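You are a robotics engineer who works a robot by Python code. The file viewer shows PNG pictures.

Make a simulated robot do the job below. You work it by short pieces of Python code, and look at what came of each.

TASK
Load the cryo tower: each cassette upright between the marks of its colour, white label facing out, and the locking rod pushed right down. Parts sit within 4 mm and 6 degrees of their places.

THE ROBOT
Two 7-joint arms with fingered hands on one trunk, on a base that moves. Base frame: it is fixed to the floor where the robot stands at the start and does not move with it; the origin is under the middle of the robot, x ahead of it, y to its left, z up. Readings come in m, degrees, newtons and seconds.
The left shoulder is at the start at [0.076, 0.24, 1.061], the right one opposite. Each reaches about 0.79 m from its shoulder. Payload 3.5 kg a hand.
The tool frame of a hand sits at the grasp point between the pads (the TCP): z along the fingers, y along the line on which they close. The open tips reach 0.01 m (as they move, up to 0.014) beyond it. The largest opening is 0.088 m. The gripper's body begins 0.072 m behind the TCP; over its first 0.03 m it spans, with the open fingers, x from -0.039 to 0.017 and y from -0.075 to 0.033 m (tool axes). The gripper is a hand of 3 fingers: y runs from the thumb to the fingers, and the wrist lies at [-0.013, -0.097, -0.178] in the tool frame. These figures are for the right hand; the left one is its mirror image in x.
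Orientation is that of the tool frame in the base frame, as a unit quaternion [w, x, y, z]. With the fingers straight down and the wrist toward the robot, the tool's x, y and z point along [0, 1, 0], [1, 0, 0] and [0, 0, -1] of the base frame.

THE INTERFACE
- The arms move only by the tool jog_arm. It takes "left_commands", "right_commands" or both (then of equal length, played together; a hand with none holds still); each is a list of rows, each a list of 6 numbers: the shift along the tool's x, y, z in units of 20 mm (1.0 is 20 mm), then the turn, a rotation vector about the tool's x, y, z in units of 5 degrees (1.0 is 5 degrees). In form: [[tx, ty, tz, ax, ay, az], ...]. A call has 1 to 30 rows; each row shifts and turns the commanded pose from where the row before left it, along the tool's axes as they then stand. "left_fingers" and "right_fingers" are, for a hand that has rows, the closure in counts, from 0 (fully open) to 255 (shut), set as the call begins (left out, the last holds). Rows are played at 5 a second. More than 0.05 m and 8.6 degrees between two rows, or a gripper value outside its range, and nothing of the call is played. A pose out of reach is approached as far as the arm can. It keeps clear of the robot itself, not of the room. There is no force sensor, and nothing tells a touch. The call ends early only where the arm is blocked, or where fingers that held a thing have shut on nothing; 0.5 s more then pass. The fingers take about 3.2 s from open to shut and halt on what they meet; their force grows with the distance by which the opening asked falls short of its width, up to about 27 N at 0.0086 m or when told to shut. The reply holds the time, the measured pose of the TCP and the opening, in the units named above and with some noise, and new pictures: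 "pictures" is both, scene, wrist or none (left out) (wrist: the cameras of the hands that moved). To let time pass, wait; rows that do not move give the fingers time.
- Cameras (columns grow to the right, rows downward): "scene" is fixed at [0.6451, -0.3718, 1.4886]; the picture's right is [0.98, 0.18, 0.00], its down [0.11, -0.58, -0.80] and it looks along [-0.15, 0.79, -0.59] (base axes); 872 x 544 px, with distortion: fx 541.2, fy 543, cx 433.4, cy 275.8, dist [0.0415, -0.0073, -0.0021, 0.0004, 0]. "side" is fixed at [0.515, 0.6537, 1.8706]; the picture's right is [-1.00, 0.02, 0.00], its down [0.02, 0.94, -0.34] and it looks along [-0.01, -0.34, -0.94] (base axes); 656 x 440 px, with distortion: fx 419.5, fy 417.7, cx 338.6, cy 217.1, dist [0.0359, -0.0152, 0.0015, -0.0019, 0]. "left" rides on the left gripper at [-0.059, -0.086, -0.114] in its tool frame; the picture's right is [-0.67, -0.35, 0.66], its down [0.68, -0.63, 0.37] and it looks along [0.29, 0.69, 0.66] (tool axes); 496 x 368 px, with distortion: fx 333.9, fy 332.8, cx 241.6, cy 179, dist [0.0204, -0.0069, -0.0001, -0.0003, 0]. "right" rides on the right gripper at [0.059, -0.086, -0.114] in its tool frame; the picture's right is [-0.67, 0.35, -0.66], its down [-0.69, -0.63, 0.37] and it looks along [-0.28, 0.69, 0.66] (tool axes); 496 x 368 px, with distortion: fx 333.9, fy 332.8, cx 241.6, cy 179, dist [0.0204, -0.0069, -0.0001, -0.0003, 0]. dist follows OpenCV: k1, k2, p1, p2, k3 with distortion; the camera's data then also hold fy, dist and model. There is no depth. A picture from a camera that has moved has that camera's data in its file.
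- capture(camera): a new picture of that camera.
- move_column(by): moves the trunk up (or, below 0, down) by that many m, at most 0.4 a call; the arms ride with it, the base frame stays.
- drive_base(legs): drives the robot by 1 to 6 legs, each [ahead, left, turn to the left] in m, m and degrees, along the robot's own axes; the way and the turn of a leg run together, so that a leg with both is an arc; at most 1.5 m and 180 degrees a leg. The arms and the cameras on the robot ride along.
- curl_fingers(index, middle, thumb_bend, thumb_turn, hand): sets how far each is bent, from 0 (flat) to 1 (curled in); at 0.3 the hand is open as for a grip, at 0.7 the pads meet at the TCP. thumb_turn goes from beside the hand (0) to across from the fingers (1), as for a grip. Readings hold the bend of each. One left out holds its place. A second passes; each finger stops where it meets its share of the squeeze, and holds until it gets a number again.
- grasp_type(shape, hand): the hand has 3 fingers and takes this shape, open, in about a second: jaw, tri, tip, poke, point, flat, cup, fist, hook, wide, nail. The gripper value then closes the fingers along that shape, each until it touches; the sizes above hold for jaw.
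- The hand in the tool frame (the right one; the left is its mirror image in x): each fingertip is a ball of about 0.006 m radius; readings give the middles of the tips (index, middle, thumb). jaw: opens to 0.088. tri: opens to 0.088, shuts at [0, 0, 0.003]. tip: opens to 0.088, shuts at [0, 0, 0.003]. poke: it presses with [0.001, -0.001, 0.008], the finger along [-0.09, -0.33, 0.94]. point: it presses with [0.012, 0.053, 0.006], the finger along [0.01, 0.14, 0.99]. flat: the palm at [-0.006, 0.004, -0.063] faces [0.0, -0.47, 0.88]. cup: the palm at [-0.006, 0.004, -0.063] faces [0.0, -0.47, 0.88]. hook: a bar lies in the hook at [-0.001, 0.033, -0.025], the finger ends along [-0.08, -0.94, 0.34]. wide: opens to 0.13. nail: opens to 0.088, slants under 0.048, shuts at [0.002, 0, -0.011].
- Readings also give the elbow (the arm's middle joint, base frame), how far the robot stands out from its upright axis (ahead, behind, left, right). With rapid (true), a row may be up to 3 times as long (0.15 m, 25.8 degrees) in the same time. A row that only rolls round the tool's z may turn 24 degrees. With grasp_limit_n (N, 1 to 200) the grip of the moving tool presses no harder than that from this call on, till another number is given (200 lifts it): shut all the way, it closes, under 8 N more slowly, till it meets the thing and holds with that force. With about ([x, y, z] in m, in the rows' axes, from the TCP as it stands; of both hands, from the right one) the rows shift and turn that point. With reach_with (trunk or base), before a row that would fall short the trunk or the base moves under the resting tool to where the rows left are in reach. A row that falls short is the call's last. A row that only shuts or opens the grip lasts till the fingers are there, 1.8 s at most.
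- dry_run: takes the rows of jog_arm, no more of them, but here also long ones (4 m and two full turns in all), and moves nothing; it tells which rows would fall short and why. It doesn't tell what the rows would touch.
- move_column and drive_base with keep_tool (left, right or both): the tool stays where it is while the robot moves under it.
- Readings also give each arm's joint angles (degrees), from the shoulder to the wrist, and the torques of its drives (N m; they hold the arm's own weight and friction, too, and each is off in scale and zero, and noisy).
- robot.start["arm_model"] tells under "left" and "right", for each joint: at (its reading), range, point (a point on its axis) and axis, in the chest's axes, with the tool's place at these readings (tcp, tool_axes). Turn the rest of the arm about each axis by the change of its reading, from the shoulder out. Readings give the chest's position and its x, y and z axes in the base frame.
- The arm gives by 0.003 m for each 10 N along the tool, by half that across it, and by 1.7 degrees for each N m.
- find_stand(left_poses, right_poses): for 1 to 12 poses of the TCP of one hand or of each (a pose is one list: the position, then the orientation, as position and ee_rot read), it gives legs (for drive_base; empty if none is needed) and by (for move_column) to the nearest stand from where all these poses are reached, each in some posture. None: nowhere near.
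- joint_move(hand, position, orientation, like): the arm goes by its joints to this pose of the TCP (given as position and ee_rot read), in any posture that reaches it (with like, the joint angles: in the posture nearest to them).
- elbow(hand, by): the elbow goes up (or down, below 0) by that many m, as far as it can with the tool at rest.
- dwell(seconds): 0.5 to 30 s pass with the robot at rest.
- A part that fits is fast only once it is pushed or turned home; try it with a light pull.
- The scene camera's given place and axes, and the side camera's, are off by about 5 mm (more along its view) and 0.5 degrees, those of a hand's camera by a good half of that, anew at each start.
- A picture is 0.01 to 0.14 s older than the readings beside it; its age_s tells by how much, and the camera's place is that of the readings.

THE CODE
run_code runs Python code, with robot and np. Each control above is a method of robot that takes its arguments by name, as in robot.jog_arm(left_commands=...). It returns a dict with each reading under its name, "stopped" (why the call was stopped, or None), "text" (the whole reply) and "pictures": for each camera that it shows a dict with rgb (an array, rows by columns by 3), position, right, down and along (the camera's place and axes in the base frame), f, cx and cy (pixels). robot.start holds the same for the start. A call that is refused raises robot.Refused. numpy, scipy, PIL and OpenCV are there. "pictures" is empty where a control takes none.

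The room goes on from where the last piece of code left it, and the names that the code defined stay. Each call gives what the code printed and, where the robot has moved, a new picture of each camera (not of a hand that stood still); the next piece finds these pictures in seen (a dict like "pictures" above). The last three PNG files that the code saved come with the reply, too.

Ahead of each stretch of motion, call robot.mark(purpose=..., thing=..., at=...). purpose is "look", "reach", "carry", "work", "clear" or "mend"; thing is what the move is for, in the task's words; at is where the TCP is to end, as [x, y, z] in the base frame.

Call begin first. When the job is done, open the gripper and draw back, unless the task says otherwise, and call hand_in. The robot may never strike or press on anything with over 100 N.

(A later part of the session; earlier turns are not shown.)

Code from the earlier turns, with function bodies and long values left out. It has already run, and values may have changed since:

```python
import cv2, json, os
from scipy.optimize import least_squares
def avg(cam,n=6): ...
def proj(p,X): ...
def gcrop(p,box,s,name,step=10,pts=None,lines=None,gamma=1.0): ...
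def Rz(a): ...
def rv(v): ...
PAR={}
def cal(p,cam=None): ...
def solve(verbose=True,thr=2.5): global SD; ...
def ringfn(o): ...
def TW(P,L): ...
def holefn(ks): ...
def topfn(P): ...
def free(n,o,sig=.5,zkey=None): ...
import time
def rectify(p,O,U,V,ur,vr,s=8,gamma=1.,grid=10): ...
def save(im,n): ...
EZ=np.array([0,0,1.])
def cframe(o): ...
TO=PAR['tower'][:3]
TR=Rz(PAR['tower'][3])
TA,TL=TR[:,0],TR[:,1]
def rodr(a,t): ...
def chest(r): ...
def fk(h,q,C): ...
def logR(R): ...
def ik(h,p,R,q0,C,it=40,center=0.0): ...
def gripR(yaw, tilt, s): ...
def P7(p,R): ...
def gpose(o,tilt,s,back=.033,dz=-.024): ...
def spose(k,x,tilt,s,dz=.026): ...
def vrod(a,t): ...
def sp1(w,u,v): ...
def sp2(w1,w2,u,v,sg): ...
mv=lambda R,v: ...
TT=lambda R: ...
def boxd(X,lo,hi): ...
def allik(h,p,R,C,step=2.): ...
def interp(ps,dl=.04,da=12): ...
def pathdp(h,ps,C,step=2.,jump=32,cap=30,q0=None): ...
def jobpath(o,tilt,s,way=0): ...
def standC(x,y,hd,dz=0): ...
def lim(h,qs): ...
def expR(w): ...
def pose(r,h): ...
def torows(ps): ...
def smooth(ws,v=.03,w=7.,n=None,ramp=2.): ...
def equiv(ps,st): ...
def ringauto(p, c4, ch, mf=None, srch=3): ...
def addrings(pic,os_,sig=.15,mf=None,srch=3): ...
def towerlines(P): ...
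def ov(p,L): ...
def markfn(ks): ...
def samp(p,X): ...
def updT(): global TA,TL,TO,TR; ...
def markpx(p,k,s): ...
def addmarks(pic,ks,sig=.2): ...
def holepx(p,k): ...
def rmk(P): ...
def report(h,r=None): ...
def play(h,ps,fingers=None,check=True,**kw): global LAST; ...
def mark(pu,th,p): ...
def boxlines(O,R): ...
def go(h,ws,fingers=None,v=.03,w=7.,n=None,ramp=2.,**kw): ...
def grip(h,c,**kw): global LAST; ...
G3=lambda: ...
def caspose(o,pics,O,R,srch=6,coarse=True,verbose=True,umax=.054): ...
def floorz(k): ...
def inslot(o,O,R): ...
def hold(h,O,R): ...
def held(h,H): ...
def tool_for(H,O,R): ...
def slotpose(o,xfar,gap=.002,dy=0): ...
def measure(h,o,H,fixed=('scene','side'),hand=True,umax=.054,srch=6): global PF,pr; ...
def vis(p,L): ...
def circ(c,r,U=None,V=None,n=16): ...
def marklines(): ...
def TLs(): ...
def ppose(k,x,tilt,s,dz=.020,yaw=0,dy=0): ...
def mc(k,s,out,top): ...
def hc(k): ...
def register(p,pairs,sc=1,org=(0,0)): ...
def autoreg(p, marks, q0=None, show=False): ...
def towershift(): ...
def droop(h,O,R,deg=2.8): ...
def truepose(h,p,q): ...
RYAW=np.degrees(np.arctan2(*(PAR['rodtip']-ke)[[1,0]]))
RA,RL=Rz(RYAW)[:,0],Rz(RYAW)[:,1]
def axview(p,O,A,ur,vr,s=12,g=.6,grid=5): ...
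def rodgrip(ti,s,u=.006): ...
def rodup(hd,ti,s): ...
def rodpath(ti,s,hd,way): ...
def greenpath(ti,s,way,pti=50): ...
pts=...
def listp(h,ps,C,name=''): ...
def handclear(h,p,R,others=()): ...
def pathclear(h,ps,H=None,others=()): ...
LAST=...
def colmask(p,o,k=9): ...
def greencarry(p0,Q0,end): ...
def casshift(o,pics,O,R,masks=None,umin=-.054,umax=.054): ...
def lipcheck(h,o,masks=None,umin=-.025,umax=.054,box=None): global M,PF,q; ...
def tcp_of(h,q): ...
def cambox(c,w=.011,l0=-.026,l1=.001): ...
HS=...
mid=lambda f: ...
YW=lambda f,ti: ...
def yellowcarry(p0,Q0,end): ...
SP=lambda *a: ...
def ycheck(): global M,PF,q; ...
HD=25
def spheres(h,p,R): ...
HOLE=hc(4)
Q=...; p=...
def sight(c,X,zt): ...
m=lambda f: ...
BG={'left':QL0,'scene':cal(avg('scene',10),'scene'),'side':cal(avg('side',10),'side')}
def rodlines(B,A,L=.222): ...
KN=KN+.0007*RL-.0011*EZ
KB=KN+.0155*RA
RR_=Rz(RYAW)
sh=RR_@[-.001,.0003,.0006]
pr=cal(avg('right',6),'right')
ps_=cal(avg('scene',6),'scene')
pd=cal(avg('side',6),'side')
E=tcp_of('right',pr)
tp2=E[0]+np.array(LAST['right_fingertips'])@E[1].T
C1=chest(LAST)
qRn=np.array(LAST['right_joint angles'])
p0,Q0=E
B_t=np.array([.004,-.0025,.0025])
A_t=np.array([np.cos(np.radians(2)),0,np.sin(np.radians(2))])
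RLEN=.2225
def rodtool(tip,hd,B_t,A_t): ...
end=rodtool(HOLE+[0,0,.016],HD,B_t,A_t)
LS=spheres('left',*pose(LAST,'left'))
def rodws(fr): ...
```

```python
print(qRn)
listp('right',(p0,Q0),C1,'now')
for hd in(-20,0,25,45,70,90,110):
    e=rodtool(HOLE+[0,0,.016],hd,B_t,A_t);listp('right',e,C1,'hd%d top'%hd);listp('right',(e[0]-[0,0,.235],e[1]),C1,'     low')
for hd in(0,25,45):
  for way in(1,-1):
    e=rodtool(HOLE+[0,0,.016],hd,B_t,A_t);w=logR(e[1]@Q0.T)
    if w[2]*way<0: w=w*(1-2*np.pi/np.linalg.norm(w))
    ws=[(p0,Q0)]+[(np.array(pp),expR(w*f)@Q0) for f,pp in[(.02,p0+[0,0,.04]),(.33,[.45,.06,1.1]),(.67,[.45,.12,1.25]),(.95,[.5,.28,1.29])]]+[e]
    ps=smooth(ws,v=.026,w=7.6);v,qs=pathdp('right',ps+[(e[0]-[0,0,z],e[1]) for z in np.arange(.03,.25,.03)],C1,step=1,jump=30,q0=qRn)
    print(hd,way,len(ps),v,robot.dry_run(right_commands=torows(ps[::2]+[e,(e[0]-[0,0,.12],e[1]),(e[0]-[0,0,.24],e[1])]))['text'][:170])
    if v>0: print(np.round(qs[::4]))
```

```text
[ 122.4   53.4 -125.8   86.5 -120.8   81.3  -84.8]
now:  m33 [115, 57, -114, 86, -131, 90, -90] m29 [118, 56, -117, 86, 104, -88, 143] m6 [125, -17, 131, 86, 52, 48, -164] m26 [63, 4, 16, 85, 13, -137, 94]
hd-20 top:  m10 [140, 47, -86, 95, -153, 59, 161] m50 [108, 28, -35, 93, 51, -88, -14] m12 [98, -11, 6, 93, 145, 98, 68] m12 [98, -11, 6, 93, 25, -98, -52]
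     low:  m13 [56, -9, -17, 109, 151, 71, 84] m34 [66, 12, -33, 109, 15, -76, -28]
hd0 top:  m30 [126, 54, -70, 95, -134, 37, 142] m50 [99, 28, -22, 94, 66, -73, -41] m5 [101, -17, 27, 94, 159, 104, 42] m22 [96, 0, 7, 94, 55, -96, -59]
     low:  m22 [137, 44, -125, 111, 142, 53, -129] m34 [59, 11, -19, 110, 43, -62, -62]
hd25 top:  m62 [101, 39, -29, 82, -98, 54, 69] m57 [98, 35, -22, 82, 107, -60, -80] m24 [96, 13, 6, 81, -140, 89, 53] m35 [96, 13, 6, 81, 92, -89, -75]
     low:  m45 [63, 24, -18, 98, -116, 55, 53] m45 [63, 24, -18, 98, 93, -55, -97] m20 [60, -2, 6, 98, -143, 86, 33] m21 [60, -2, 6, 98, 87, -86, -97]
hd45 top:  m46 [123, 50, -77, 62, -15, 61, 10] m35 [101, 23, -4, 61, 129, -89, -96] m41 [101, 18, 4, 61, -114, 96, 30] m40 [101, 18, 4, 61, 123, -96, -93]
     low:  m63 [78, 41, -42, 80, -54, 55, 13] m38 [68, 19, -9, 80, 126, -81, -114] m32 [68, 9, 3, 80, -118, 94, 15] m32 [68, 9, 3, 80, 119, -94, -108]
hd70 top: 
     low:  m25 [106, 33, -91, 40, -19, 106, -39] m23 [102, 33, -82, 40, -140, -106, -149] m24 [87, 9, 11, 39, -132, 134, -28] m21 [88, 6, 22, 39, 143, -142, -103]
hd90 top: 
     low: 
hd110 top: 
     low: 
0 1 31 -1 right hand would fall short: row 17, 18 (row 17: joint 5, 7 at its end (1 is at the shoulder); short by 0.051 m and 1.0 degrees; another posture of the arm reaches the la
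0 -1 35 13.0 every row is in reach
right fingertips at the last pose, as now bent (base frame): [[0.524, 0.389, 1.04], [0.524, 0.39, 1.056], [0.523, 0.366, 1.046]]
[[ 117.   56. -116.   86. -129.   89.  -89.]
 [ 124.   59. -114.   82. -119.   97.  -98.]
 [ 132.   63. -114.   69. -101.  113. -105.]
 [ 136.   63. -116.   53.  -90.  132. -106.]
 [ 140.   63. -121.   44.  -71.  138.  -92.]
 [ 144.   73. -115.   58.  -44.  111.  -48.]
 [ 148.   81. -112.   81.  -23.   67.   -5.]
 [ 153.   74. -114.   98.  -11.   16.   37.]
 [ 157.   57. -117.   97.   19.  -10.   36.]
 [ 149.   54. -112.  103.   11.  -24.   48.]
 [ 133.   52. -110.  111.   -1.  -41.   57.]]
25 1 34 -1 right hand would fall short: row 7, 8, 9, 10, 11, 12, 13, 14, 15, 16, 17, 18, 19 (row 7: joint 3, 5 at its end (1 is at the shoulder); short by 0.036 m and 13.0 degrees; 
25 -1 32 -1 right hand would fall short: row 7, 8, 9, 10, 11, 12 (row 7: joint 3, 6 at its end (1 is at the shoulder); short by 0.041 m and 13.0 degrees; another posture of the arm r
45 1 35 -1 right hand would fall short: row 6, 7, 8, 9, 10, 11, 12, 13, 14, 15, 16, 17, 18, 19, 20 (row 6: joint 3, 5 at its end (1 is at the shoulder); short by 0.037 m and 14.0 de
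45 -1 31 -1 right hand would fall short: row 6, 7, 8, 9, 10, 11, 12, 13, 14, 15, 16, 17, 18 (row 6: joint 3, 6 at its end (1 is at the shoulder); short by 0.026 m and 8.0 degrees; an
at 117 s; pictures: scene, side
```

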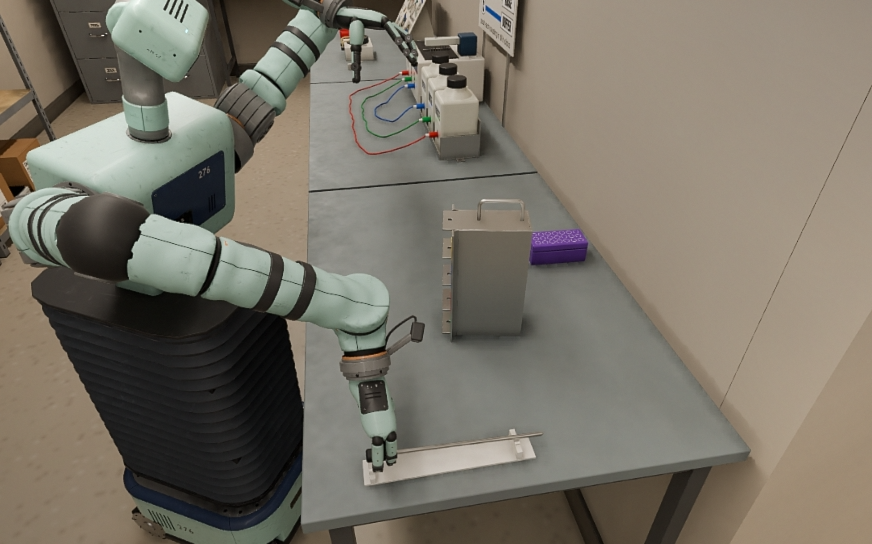

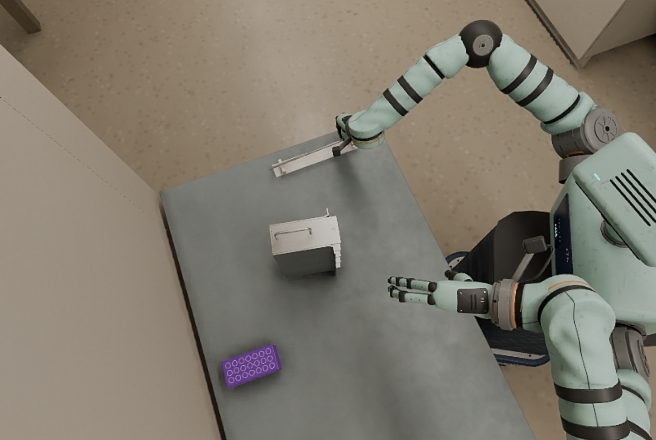

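```python
HD=30;end=rodtool(HOLE+[0,0,.016],HD,B_t,A_t);tot=360-(HD+180-RYAW)
def rodws(fr):
    ws=[(p0,Q0)]
    for th,ph,psi,pp in fr: ws.append((np.array(pp),Rz(-psi)@expR(np.radians(th)*RL)@expR(np.radians(ph*tot-psi)*RA)@Q0))
    return ws+[end]
rng=np.random.default_rng(1);out=[];t=time.time()
while time.time()-t<40:
    th1=rng.uniform(10,40);th2=rng.uniform(45,75);ps1=rng.uniform(0,50)
    fr=[(5,.02,0,[.487,.052,.92]),(th1,rng.uniform(.25,.45),ps1*.6,[rng.uniform(.42,.48),rng.uniform(.06,.12),1.07]),(th2,rng.uniform(.6,.8),ps1,[rng.uniform(.44,.5),rng.uniform(.13,.2),1.21]),(85,.95,ps1,[.51,.28,1.282])]
    ps=smooth(rodws(fr),v=[.016,.025,.027,.027,.022],w=7.8,ramp=3)
    v,qs=pathdp('right',ps+[(end[0]-[0,0,z],end[1]) for z in np.arange(.04,.25,.04)],C1,step=1.5,jump=26,q0=qRn,cap=40);out.append((min(v,24)-len(ps)*1.2,v,len(ps),fr,ps,qs))
out.sort(key=lambda o:-o[0]);print(len(out))
for o in out[:4]:
    ps=o[4];print(o[1],o[2],np.round([f[:3] for f in o[3]],2).tolist(),robot.dry_run(right_commands=torows(ps[::2]+[end,(end[0]-[0,0,.12],end[1]),(end[0]-[0,0,.24],end[1])]))['text'][:120])
ps=out[0][4];print(np.round(out[0][5][::3]));T=np.array([p+R@(B_t+RLEN*A_t) for p,R in ps]);print(T[::2]);pathclear('right',ps)
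print('left hand gap',min((np.linalg.norm(spheres('right',*x)[:,None]-LS[None],axis=2)-HS[:,3:]-HS[:,3]).min() for x in ps))
```

```text
623
10.55425032888823 37 [[5.0, 0.02, 0.0], [14.38, 0.37, 28.59], [50.04, 0.79, 47.64], [85.0, 0.95, 47.64]] every row is in reach
right fingertips at the last pose, as now bent (base frame): [[0.518, 0.388, 1.04], [0.517, 0.389,
5.135337299003822 38 [[5.0, 0.02, 0.0], [11.44, 0.4, 27.23], [52.44, 0.78, 45.39], [85.0, 0.95, 45.39]] every row is in reach
right fingertips at the last pose, as now bent (base frame): [[0.518, 0.388, 1.04], [0.517, 0.389,
5.670192611285671 39 [[5.0, 0.02, 0.0], [19.14, 0.4, 28.32], [46.07, 0.75, 47.21], [85.0, 0.95, 47.21]] every row is in reach
right fingertips at the last pose, as now bent (base frame): [[0.518, 0.389, 1.04], [0.517, 0.389,
-1 35 [[5.0, 0.02, 0.0], [22.93, 0.32, 24.62], [67.76, 0.78, 41.03], [85.0, 0.95, 41.03]] right hand would fall short: row 7, 8, 9, 10, 11, 12, 13, 14, 15, 16, 17, 18, 19 (row 7: joint 3, 6 at its end (1 is at 
[[ 115.   57. -113.   86. -131.   91.  -90.]
 [ 118.   57. -114.   84. -128.   94.  -97.]
 [ 123.   57. -113.   81. -123.  101. -108.]
 [ 130.   57. -115.   74. -110.  113. -114.]
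 [ 136.   57. -119.   64.  -96.  127. -117.]
 [ 138.   54. -125.   50.  -85.  141. -123.]
 [ 136.   52. -133.   39.  -70.  153. -126.]
 [ 134.   56. -131.   40.  -45.  144. -103.]
 [ 138.   59. -131.   47.  -19.  126.  -74.]
 [ 145.   60. -134.   61.   10.   97.  -44.]
 [ 151.   58. -134.   73.   32.   72.  -28.]
 [ 156.   52. -136.   78.   47.   58.  -25.]
 [ 157.   48. -135.   78.   52.   51.  -22.]
 [ 145.   51. -129.   92.   64.   45.  -47.]
 [ 128.   50. -124.   95.   69.   46.  -69.]]
[[0.7021 0.1344 0.8515]
 [0.7016 0.1344 0.8574]
 [0.6983 0.1351 0.8747]
 [0.6934 0.1358 0.9002]
 [0.6856 0.1278 0.9359]
 [0.6732 0.1118 0.9714]
 [0.6586 0.0957 0.9981]
 [0.6511 0.0857 1.0157]
 [0.6453 0.0794 1.027 ]
 [0.6392 0.0783 1.033 ]
 [0.6316 0.0835 1.0357]
 [0.6204 0.0951 1.0369]
 [0.6018 0.1135 1.0378]
 [0.5746 0.1595 1.0414]
 [0.549  0.2253 1.051 ]
 [0.5361 0.2821 1.0571]
 [0.5297 0.326  1.058 ]
 [0.5257 0.3631 1.0587]
 [0.5254 0.3772 1.0588]]
{'tower': (141.2, 'row3', 15), 'table': (29.8, 'row0', 1), 'wall': (356.0, 'row36', 2)}
left hand gap 0.11386555422342474
at 117 s; pictures: scene, side
```

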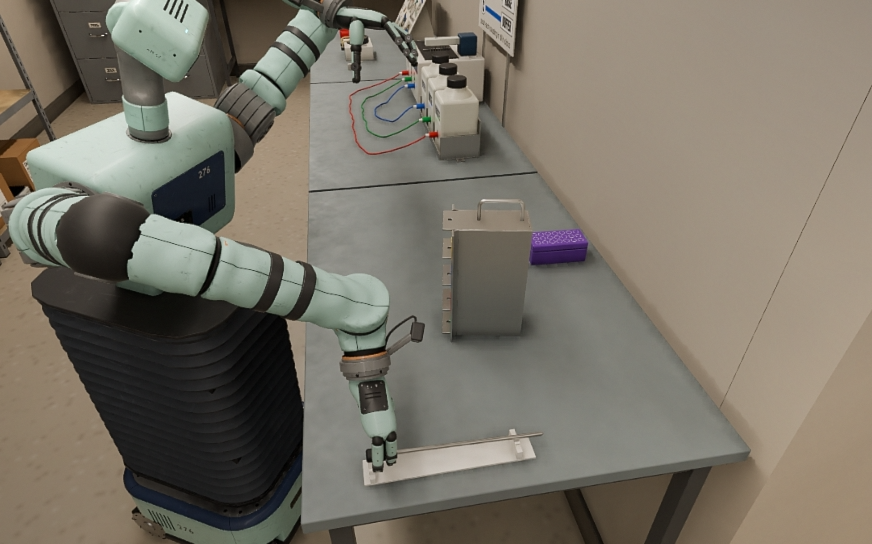

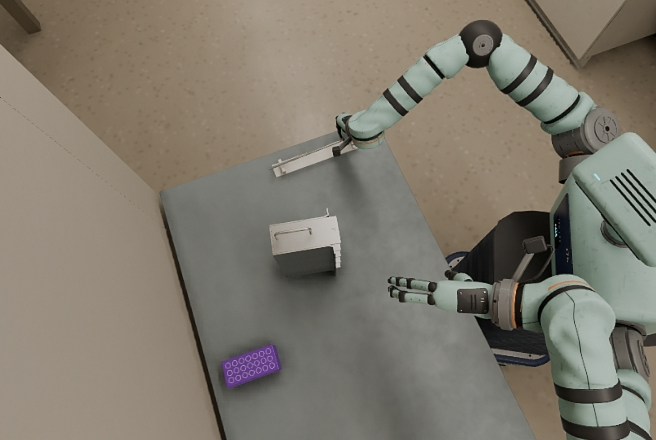

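```python
HD=25;fin=rodtool(HOLE+[0,0,.012],HD,B_t,A_t);end=rodtool(HOLE-.025*TL+[0,0,.02],HD,B_t,A_t);tot=360-(HD+180-RYAW)
out=[];t=time.time()
while time.time()-t<60:
    th1=rng.uniform(-5,18);th2=rng.uniform(35,65);ps1=rng.uniform(30,110)
    fr=[(2,.03,2,[.486,.052,.915]),(th1,rng.uniform(.35,.55),ps1*rng.uniform(.4,.7),[rng.uniform(.42,.48),rng.uniform(.06,.14),rng.uniform(1.04,1.12)]),(th2,rng.uniform(.72,.92),ps1,[rng.uniform(.45,.5),rng.uniform(.16,.24),rng.uniform(1.22,1.26)])]
    ps=smooth(rodws(fr),v=[.018,.028,.028,.026],w=7.8,ramp=2.5)
    T=np.array([p+R@(B_t+RLEN*A_t) for p,R in ps])
    if boxd((T-TO)@TR,[-.011,-.051,-.23],[.131,.051,0]).min()<.018 or boxd((T-TO)@TR,[.044,-.004,0],[.123,.004,.036]).min()<.035: continue
    v,qs=pathdp('right',ps+[(fin[0]-[0,0,z],fin[1]) for z in np.arange(0,.25,.04)],C1,step=1.5,jump=26,q0=qRn,cap=40);out.append((min(v,20)-len(ps)*1.5,v,len(ps),fr,ps,qs))
out.sort(key=lambda o:-o[0]);print(len(out))
for o in out[:6]:
    ps=o[4];print(o[1],o[2],np.round([f[:3] for f in o[3]],2).tolist(),robot.dry_run(right_commands=torows(ps[::2]+[fin,(fin[0]-[0,0,.12],fin[1]),(fin[0]-[0,0,.24],fin[1])]))['text'][:22])
ps=out[0][4];print(np.round(out[0][5][::3]));T=np.array([p+R@(B_t+RLEN*A_t) for p,R in ps]);print(T[::2]);pathclear('right',ps)
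print('left hand gap',min((np.linalg.norm(spheres('right',*x)[:,None]-LS[None],axis=2)-HS[:,3:]-HS[:,3]).min() for x in ps))
```

```text
425
28.99135299854332 31 [[2.0, 0.03, 2.0], [2.13, 0.37, 28.48], [39.5, 0.74, 57.77]] every row is in reach

32.23932958844199 31 [[2.0, 0.03, 2.0], [4.85, 0.41, 29.81], [44.5, 0.84, 69.37]] every row is in reach

22.855097481801124 31 [[2.0, 0.03, 2.0], [3.05, 0.4, 38.04], [45.7, 0.77, 88.21]] every row is in reach

24.347735555888043 31 [[2.0, 0.03, 2.0], [4.79, 0.41, 23.43], [40.88, 0.82, 52.02]] every row is in reach

32.4578731422219 31 [[2.0, 0.03, 2.0], [-1.86, 0.42, 34.4], [48.67, 0.81, 54.65]] every row is in reach

20.26222312546753 31 [[2.0, 0.03, 2.0], [8.4, 0.36, 18.59], [45.7, 0.75, 44.42]] every row is in reach

[[ 115.   57. -113.   86. -131.   91.  -90.]
 [ 118.   58. -112.   85. -129.   96.  -97.]
 [ 126.   61. -112.   84. -119.  101. -102.]
 [ 132.   67. -108.   84. -104.  111.  -99.]
 [ 134.   67. -105.   75.  -92.  119.  -95.]
 [ 134.   63. -104.   59.  -81.  130.  -93.]
 [ 133.   59. -102.   45.  -68.  135.  -81.]
 [ 130.   60.  -93.   47.  -52.  121.  -53.]
 [ 130.   62.  -91.   59.  -31.   91.  -21.]
 [ 130.   63.  -88.   74.  -15.   54.    8.]
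 [ 132.   60.  -88.   81.   -8.   28.   26.]
 [ 120.   59.  -82.   93.   -4.   14.   20.]
 [  97.   56.  -71.  100.  -14.    8.   16.]]
[[0.7021 0.1344 0.8515]
 [0.7015 0.1336 0.8626]
 [0.6986 0.1296 0.8929]
 [0.6904 0.1243 0.939 ]
 [0.6736 0.1151 0.9908]
 [0.6577 0.1023 1.0325]
 [0.6531 0.0886 1.0597]
 [0.6491 0.0759 1.0757]
 [0.6417 0.0705 1.0821]
 [0.6301 0.0761 1.0817]
 [0.614  0.0922 1.0768]
 [0.5945 0.1224 1.0708]
 [0.5734 0.1696 1.0656]
 [0.5529 0.2329 1.0624]
 [0.5357 0.3099 1.0619]
 [0.5291 0.3525 1.0628]]
{'tower': (141.9, 'row1', 15), 'table': (29.8, 'row0', 1), 'wall': (364.8, 'row30', 2)}
left hand gap 0.13605093626853346
at 117 s; pictures: scene, side
```

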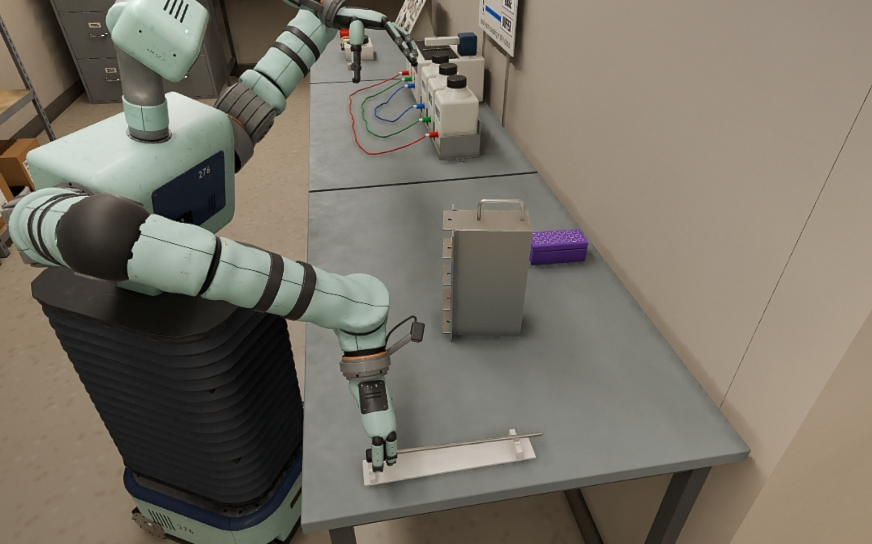

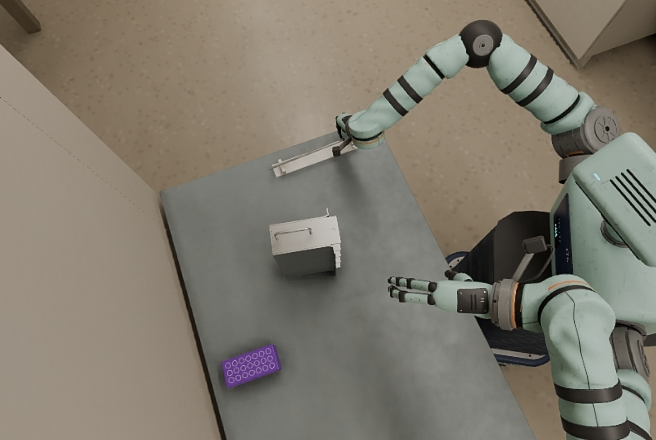

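```python
HD=31;fin=rodtool(HOLE+[0,0,.012],HD,B_t,A_t);end=rodtool(HOLE-.02*TL+[0,0,.022],HD,B_t,A_t);tot=360-(HD+180-RYAW)
ps=smooth(rodws(out[1][3]),v=[.018,.028,.028,.026],w=7.8,ramp=3,n=30)
v,qs=pathdp('right',ps+[(fin[0]-[0,0,z],fin[1]) for z in np.arange(0,.25,.04)],C1,step=1.5,jump=26,q0=qRn,cap=40);print(len(ps),v)
d=robot.dry_run(right_commands=torows(ps[::2]+[fin,(fin[0]-[0,0,.12],fin[1]),(fin[0]-[0,0,.24],fin[1])]))['text'];assert d.startswith('every') and v>15,d
mark('carry','locking rod',fin[0]);play('right',ps);print(LAST['right_fingertips'])
def look(n=6):
    global ql,psc,psd
    ql=autoreg(cal(avg('left',n),'left'),[(k,1) for k in range(4)]+[(k,-1) for k in range(4)]);psc=cal(avg('scene',n),'scene');psd=cal(avg('side',n),'side')
look();p,Q=pose(LAST,'right');B=p+Q@B_t;A=Q@A_t
pts=np.array([B+A*s for s in np.linspace(0,RLEN,6)])
gcrop(ql,(380,0,496,290),5,'a.png',pts=proj(ql,pts),gamma=.8);gcrop(psc,(410,70,500,240),8,'b.png',pts=proj(psc,pts));gcrop(avg('right',3),(150,160,310,340),5,'c.png',gamma=.5)
```

```text
32 28.90256287176942
Traceback (most recent call last):
  File "code74", line 6, in <module>
    mark('carry','locking rod',fin[0]);play('right',ps);print(LAST['right_fingertips'])
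                                       ~~~~^^^^^^^^^^^^
  File "code20", line 8, in play
    rows=torows(ps);assert len(rows)<=30,len(rows)
                           ^^^^^^^^^^^^^
AssertionError: 31
at 117 s; pictures: scene, side
```

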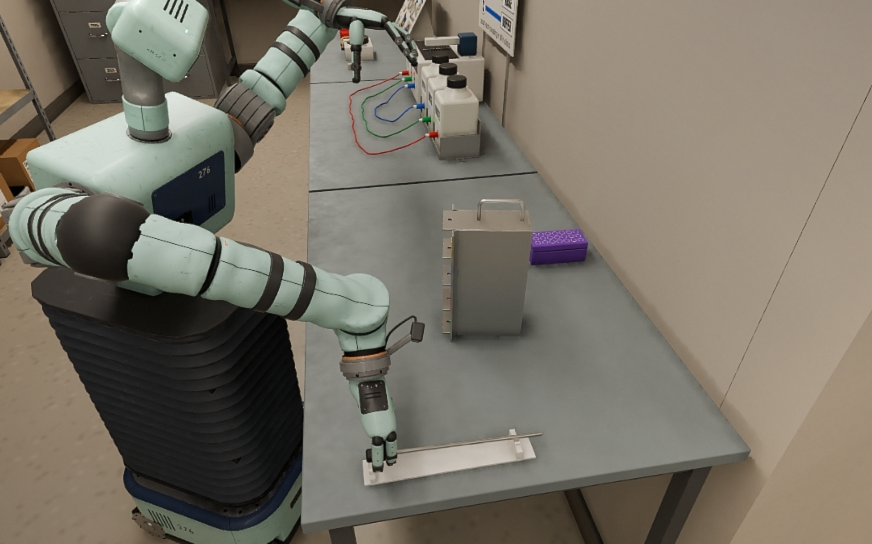

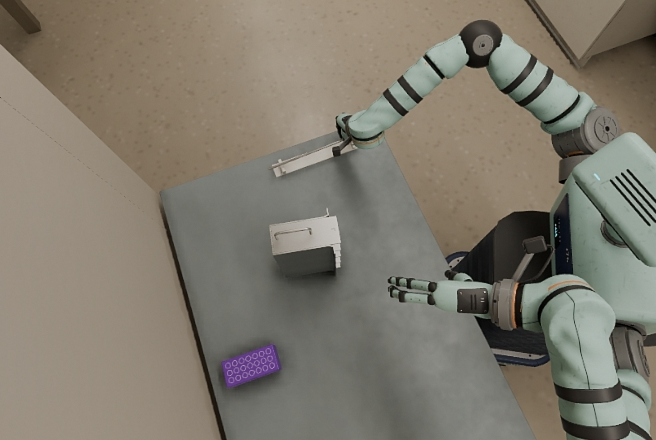

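```python
ps=smooth(rodws(out[1][3]),v=[.021,.028,.028,.027],w=7.8,ramp=2.6,n=30);print(len(ps))
if len(ps)>31: ps=ps[:1]+ps[2:]
play('right',ps);print(LAST['right_fingertips'])
def look(n=6):
    global ql,psc,psd
    ql=autoreg(cal(avg('left',n),'left'),[(k,1) for k in range(4)]+[(k,-1) for k in range(4)]);psc=cal(avg('scene',n),'scene');psd=cal(avg('side',n),'side')
look();p,Q=pose(LAST,'right');B=p+Q@B_t;A=Q@A_t
pts=np.array([B+A*s for s in np.linspace(0,RLEN,6)])
gcrop(ql,(380,0,496,290),5,'a.png',pts=proj(ql,pts),gamma=.8);gcrop(psc,(410,70,500,240),8,'b.png',pts=proj(psc,pts));gcrop(avg('right',3),(150,160,310,340),5,'c.png',gamma=.5)
```

```text
31
right t 123.3 stopped None pos [0.5232 0.3597 1.291 ] err mm [-1.9  1.4 -0.4] deg [ 0.09 -0.12  0.18] w 0.0072 q [133.8, 58.7, -93.3, 77.6, 4.2, 37.4, 11.3] tq [12.57, 2.64, 5.86, -2.3, 0.34, -0.09, 0.01] chest [-0.0444, 0.4237, 1.0675]
[[0.004, 0.0089, 0.0035], [-0.0091, 0.0104, 0.0037], [0.0012, -0.0144, 0.0021]]
cam shift (tower axes) [ 2.3009 -1.8753 -4.0237] deg [ 0.0399 -0.1111  0.0424] n 161 med px 0.13735116511118767 0.2769237984581991
at 123 s; pictures: scene, right, side, a.png, b.png, c.png
```

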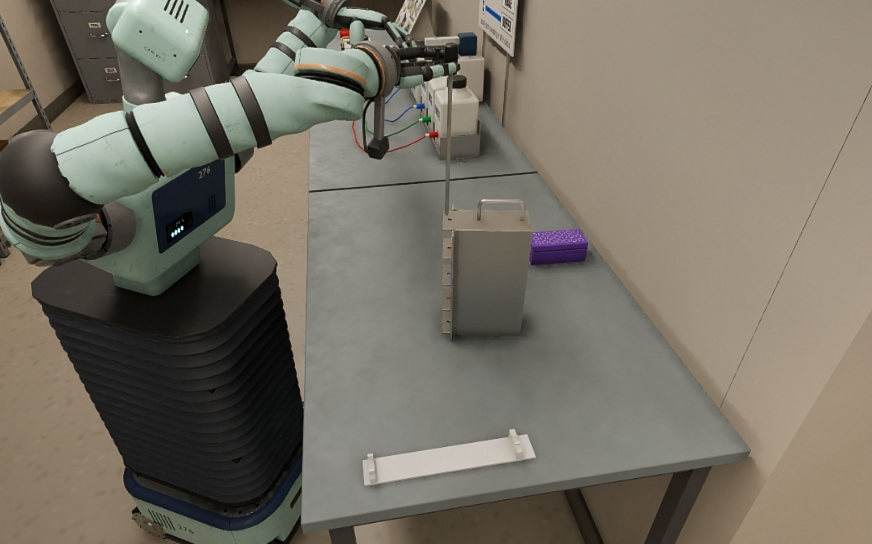

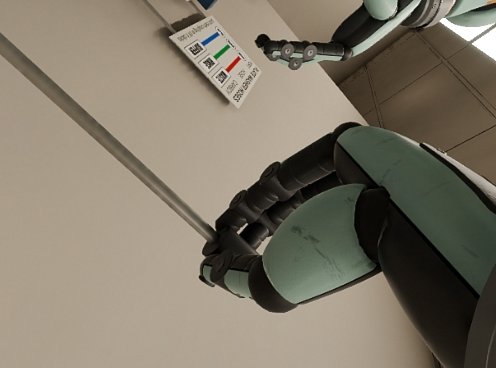

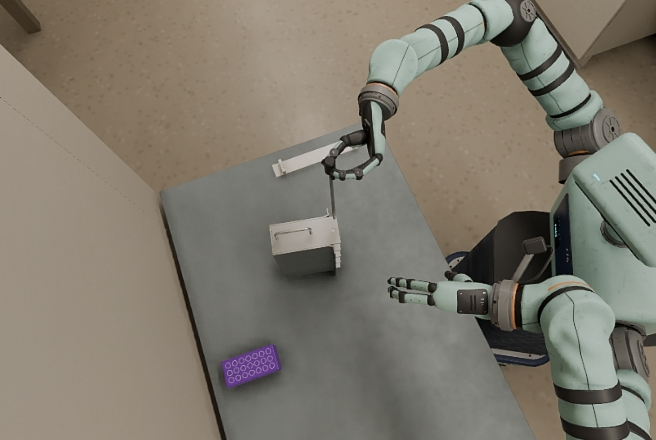

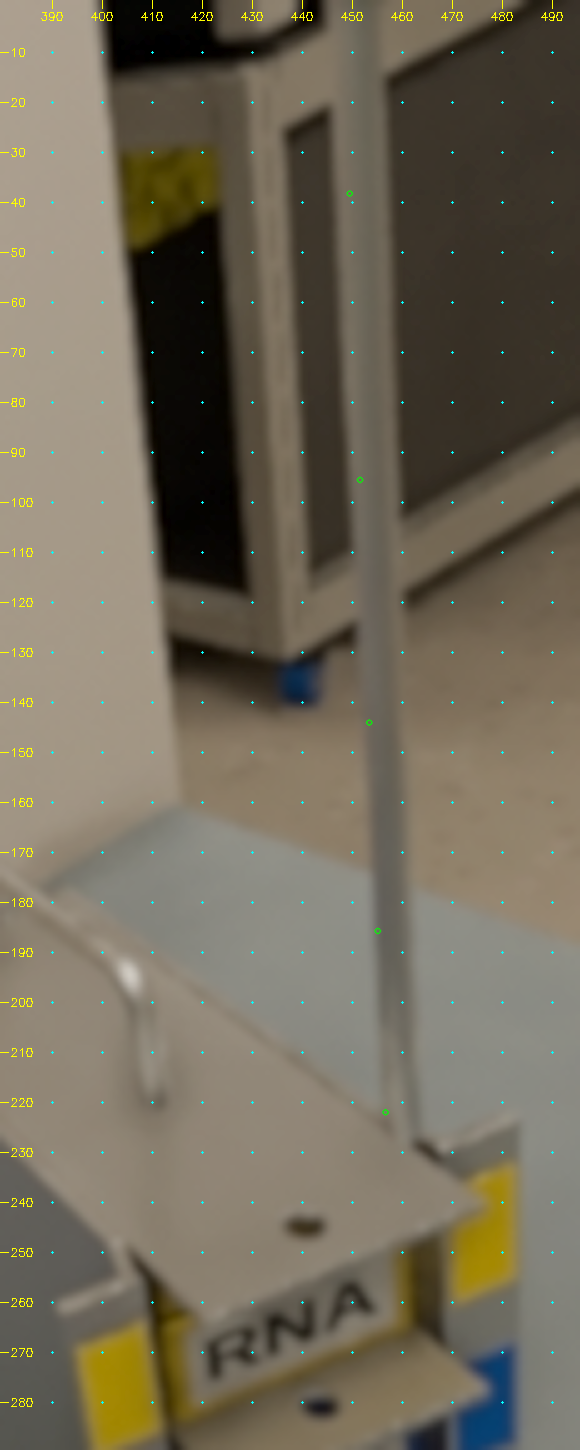

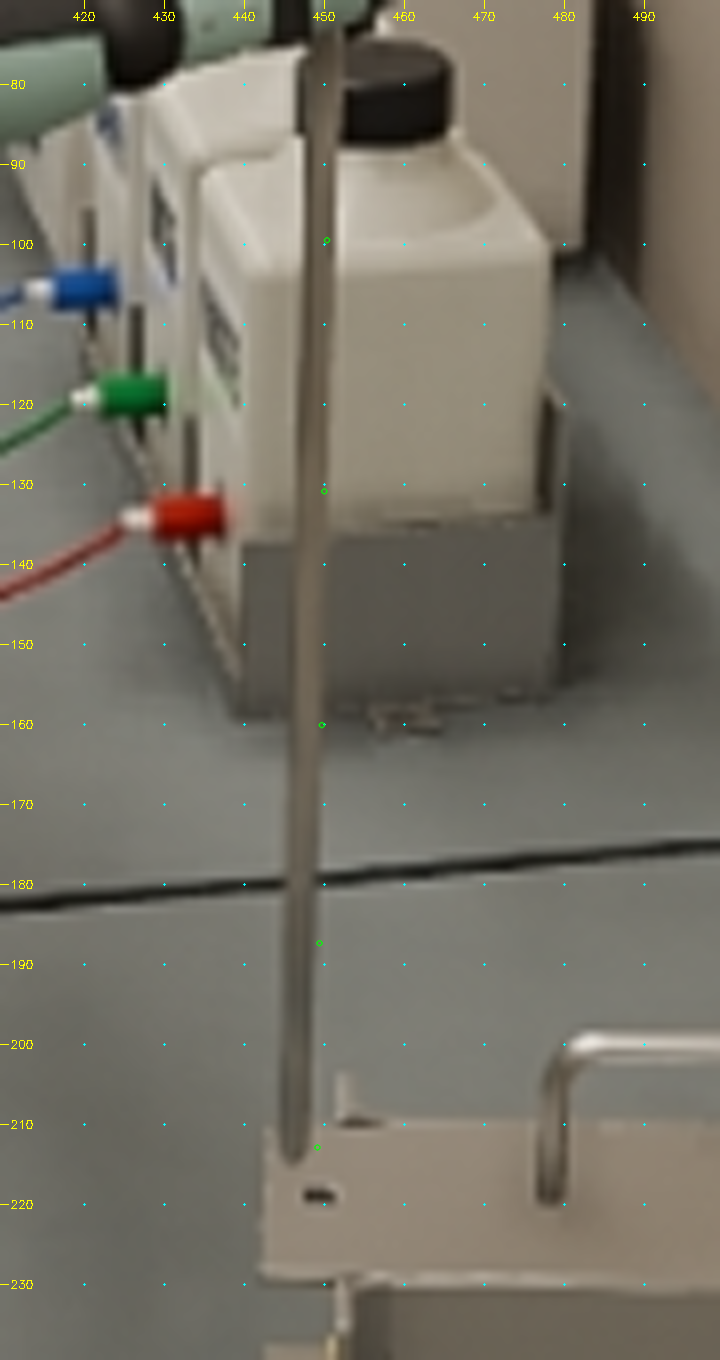

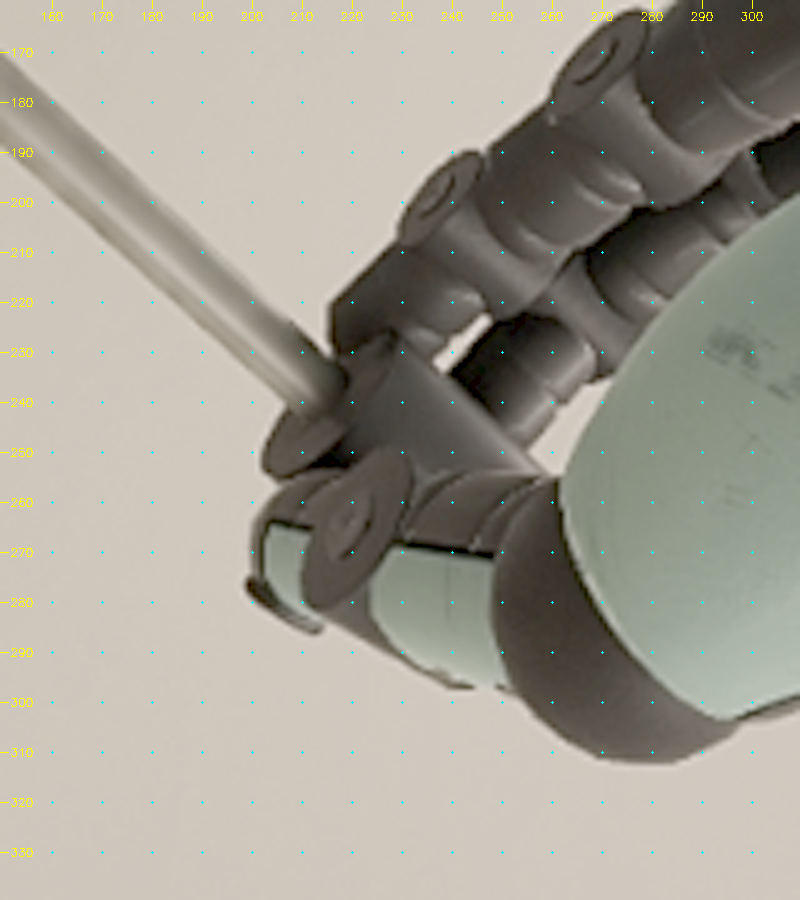

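```python
def strip(p,B,A,s0,s1,half=.012,du=.0001,ds=.001):
    n=np.cross(B-p['position'],EZ);n[2]=0;n/=np.linalg.norm(n)   # picture's right, level
    ss=np.arange(s0,s1,ds);uu=np.arange(-half,half+1e-9,du);X=B+ss[:,None,None]*A+uu[None,:,None]*n
    return X,ss,uu,n
def rodoffsets(p,bg,B,A,s0,s1,blur,seg=14):
    X,ss,uu,n=strip(p,B,A,s0,s1);I=samp(p,X);G=samp(bg,X);out=[]
    h,w=p['rgb'].shape[:2];uv=proj(p,X[:,len(uu)//2]);from scipy.special import erf
    for i in range(0,len(ss)-seg+1,seg):
        if uv[i:i+seg,1].min()<2 or uv[i:i+seg,1].max()>h-3: continue
        a=I[i:i+seg].mean(0);g=G[i:i+seg].mean(0);sg=blur*np.linalg.norm(X[i,0]-p['position'])/p['f'];cs=np.arange(-.007,.007,.00005);E_=[]
        for c in cs:
            al=.5*(erf((uu-c+.003)/sg/1.414)-erf((uu-c-.003)/sg/1.414));t=np.clip((uu-c)/.003,-1,1);e=0
            for ch in range(3):
                Bm=np.c_[(1-al)*g[:,ch],al,al*t,al*t*t];e+=np.sum((Bm@np.linalg.lstsq(Bm,a[:,ch],rcond=None)[0]-a[:,ch])**2)
            E_.append(e)
        E_=np.array(E_);j=E_.argmin();k0,k1=max(j-10,0),min(j+10,len(cs)-1);out.append((ss[i:i+seg].mean(),cs[j],(E_[k0]+E_[k1])/2/E_[j]-1))
    return np.array(out),n
def rodfit(B,A,s0=.012,s1=.215,show=True):
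    for it in range(2):
        D=[rodoffsets(ql,BG['left'],B,A,s0,s1,1.0),rodoffsets(psc,BG['scene'],B,A,s0,s1,.45)]
        f=lambda x:np.concatenate([((np.r_[x[:2],0]@n)+(np.r_[x[2:],0]@n)*o[:,0]/.2-o[:,1]*1e3)*np.sqrt(np.clip(o[:,2],.02,2)) for o,n in D]+[x*.005])
        x=least_squares(f,np.zeros(4),loss='soft_l1',f_scale=.1).x;x=least_squares(f,x,loss='cauchy',f_scale=.15).x
        B=B+np.r_[x[:2],0]*1e-3;A=A+np.r_[x[2:],0]*1e-3/.2;A/=np.linalg.norm(A)
    if show:
        for o,n in D: print('  off',np.round(o[:,1]*1e3,1))
        ims=[]
        for p in(ql,psc,psd):
            n=strip(p,B,A,0,.01)[3];X=B+np.arange(-.01,.27,.00025)[:,None,None]*A+np.arange(-.012,.012,.0001)[None,:,None]*n;im=np.ascontiguousarray((255*(samp(p,X)/255)**.7).astype(np.uint8))
            for y in range(0,im.shape[0],40): im[y:y+6,[90,150]]=(255,0,255);cv2.putText(im,str(y//4-10),(0,y+4),0,.4,(255,255,0),1)
            ims.append(im)
        save(np.hstack(ims),'a.png')
    hit=B+A*(HOLE[2]-B[2])/A[2];print('knob face',np.round((B-HOLE)@TR*1e3,1),'tip',np.round((B+RLEN*A-HOLE)@TR*1e3,1),'lean deg',np.round(np.degrees((A@TR)[:2]),2))
    return B,A
B,A=rodfit(B+[-.002,-.002,-.0015],A+[-.015,0,0])
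```

```text
off [ 0.  -0.  -0.1 -0.1 -0.1  0.   0.  -1.6 -0.1  0.1 -0.  -0.3 -1.2]
  off [-0.1  0.   0.  -0.  -0.2 -0.  -0.  -0.3  0.3  0.1  0.1  0.  -0.1 -0.1]
knob face [ -2.1 -19.4 242.6] tip [ -5.9 -18.3  20.2] lean deg [-0.99  0.27]
at 123 s; pictures: a.png
```

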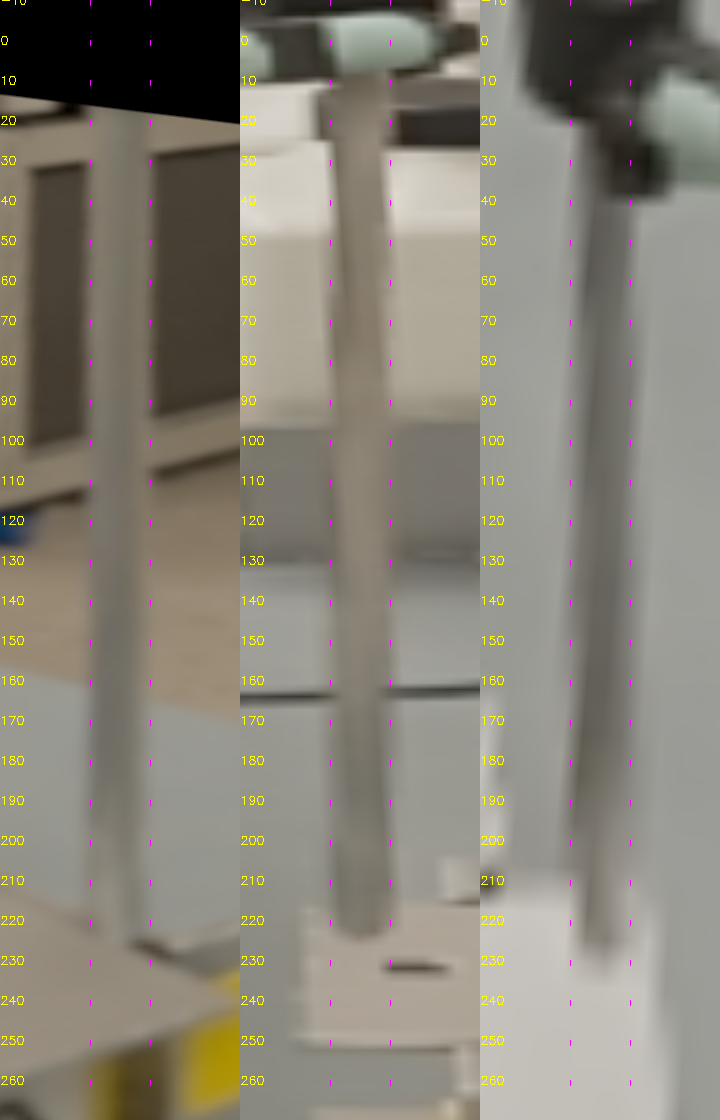

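```python
HOLE=hc(4)-.0004*TA;B=B+.0027*A
def rodmove(B,A,ztip,dxy=(0,0),k=1.):
    p,Q=pose(LAST,'right');w=np.cross(A,-EZ);D=expR(k*w);B1=HOLE+dxy[0]*TA+dxy[1]*TL+ztip*EZ-RLEN*(D@A)
    return (B1+D@(p-B),D@Q),B1,D@A
tp_,B,A=rodmove(B,A,.005);tp0=(tp_[0]+.005*EZ,tp_[1])
mark('work','locking rod',HOLE+.012*EZ)
go('right',[tp0,tp_],v=[.007,.004],w=1.)
look();B,A=rodfit(B,A)
```

```text
right t 125.0 stopped None pos [0.5202 0.3778 1.2784] err mm [-1.7 -1.3 -0.1] deg [-0.07  0.21 -0.09] w 0.007 q [132.4, 57.4, -91.7, 80.2, 5.2, 32.8, 10.7] tq [12.95, 2.96, 5.77, -2.49, 0.3, -0.05, 0.02] chest [-0.0443, 0.4238, 1.0675]
cam shift (tower axes) [ 2.296  -1.9107 -3.925 ] deg [ 0.0525 -0.1274  0.0229] n 162 med px 0.11459464625720973 0.288763240826612
  off [ 0.4  0.1  0.  -0.1 -0.2 -0.  -0.1 -0.3  0.1 -0.   0.1 -0.  -0.4 -0.9]
  off [ 0.3 -0.  -0.1 -0.  -0.   0.   0.5 -0.4 -1.1  0.  -0.2 -0.  -2.   0.4]
knob face [ -0.6   0.9 227.5] tip [1.4 3.  5. ] lean deg [0.53 0.55]
at 125 s; pictures: scene, right, side, a.png
```

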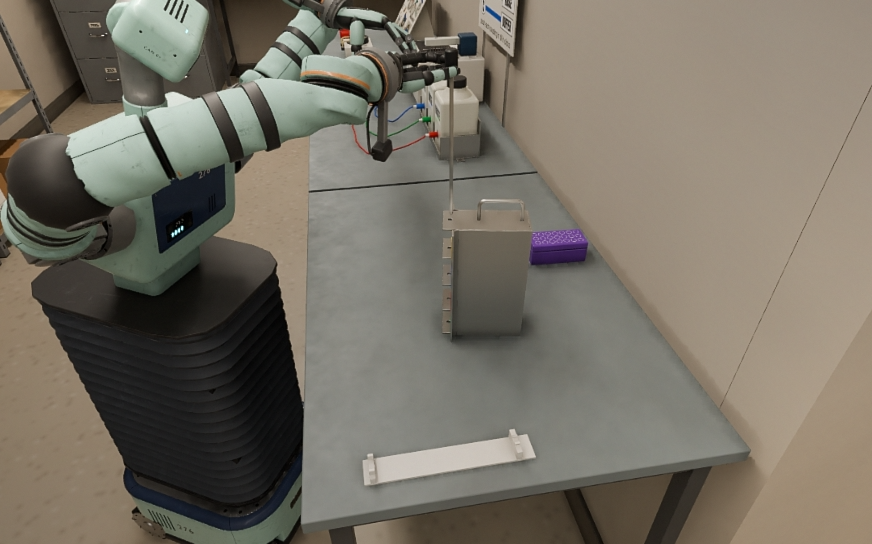

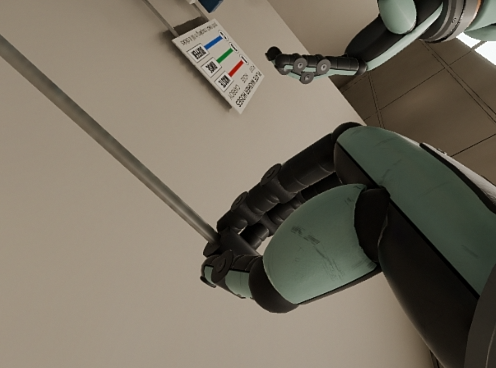

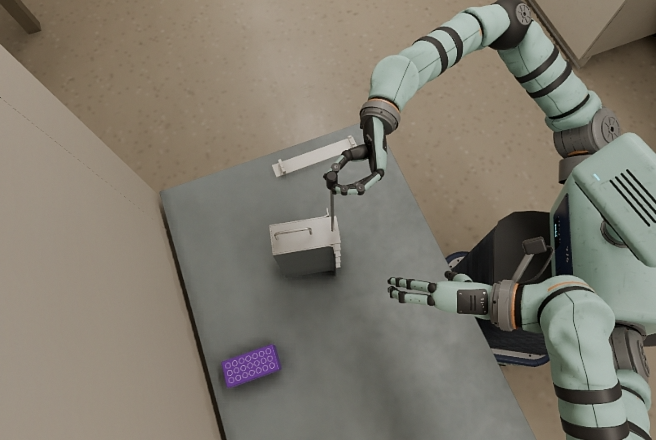

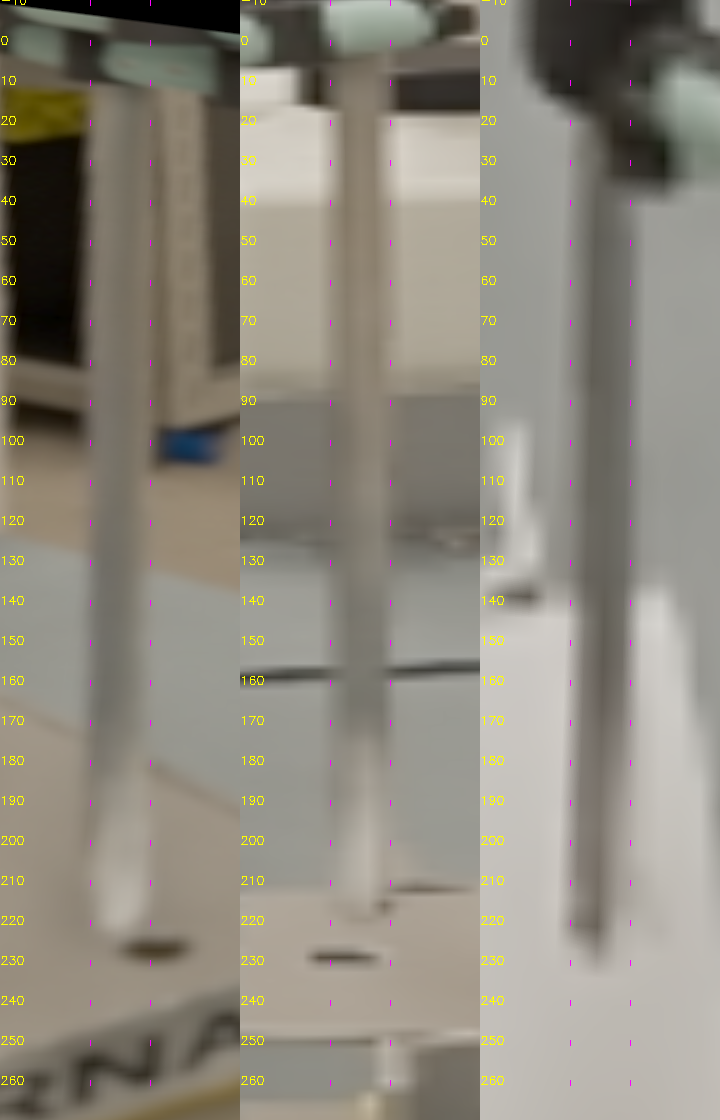

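```python
tp_,B,A=rodmove(B,A,.003,dxy=(.0002,.0005),k=.8)
go('right',[tp_],n=3)
look();B,A=rodfit(B,A)
```

```text
right t 125.6 stopped None pos [0.5216 0.3805 1.2766] err mm [0.8 3.3 0.2] deg [ 0.01 -0.4   0.03] w 0.007 q [132.6, 57.2, -92.1, 80.0, 4.8, 33.1, 10.8] tq [13.68, 2.27, 5.62, -2.46, 0.27, -0.12, 0.06] chest [-0.0443, 0.4238, 1.0675]
cam shift (tower axes) [ 2.2825 -2.0084 -3.8922] deg [ 0.0477 -0.112   0.0446] n 163 med px 0.13310429435327864 0.2769860455569265
  off [ 0.2 -0.1 -0.  -0.1 -0.1  0.1 -0.  -0.4  0.4  0.3  0.1 -0.2 -0.1 -0.6]
  off [ 0.1 -0.1 -0.1 -0.   0.  -0.1 -0.2  0.9 -0.2  0.   0.1  0.  -0.3 -0.3]
knob face [ -0.1   0.9 225.5] tip [2.2 1.8 3. ] lean deg [0.58 0.23]
at 126 s; pictures: scene, side, a.png
```

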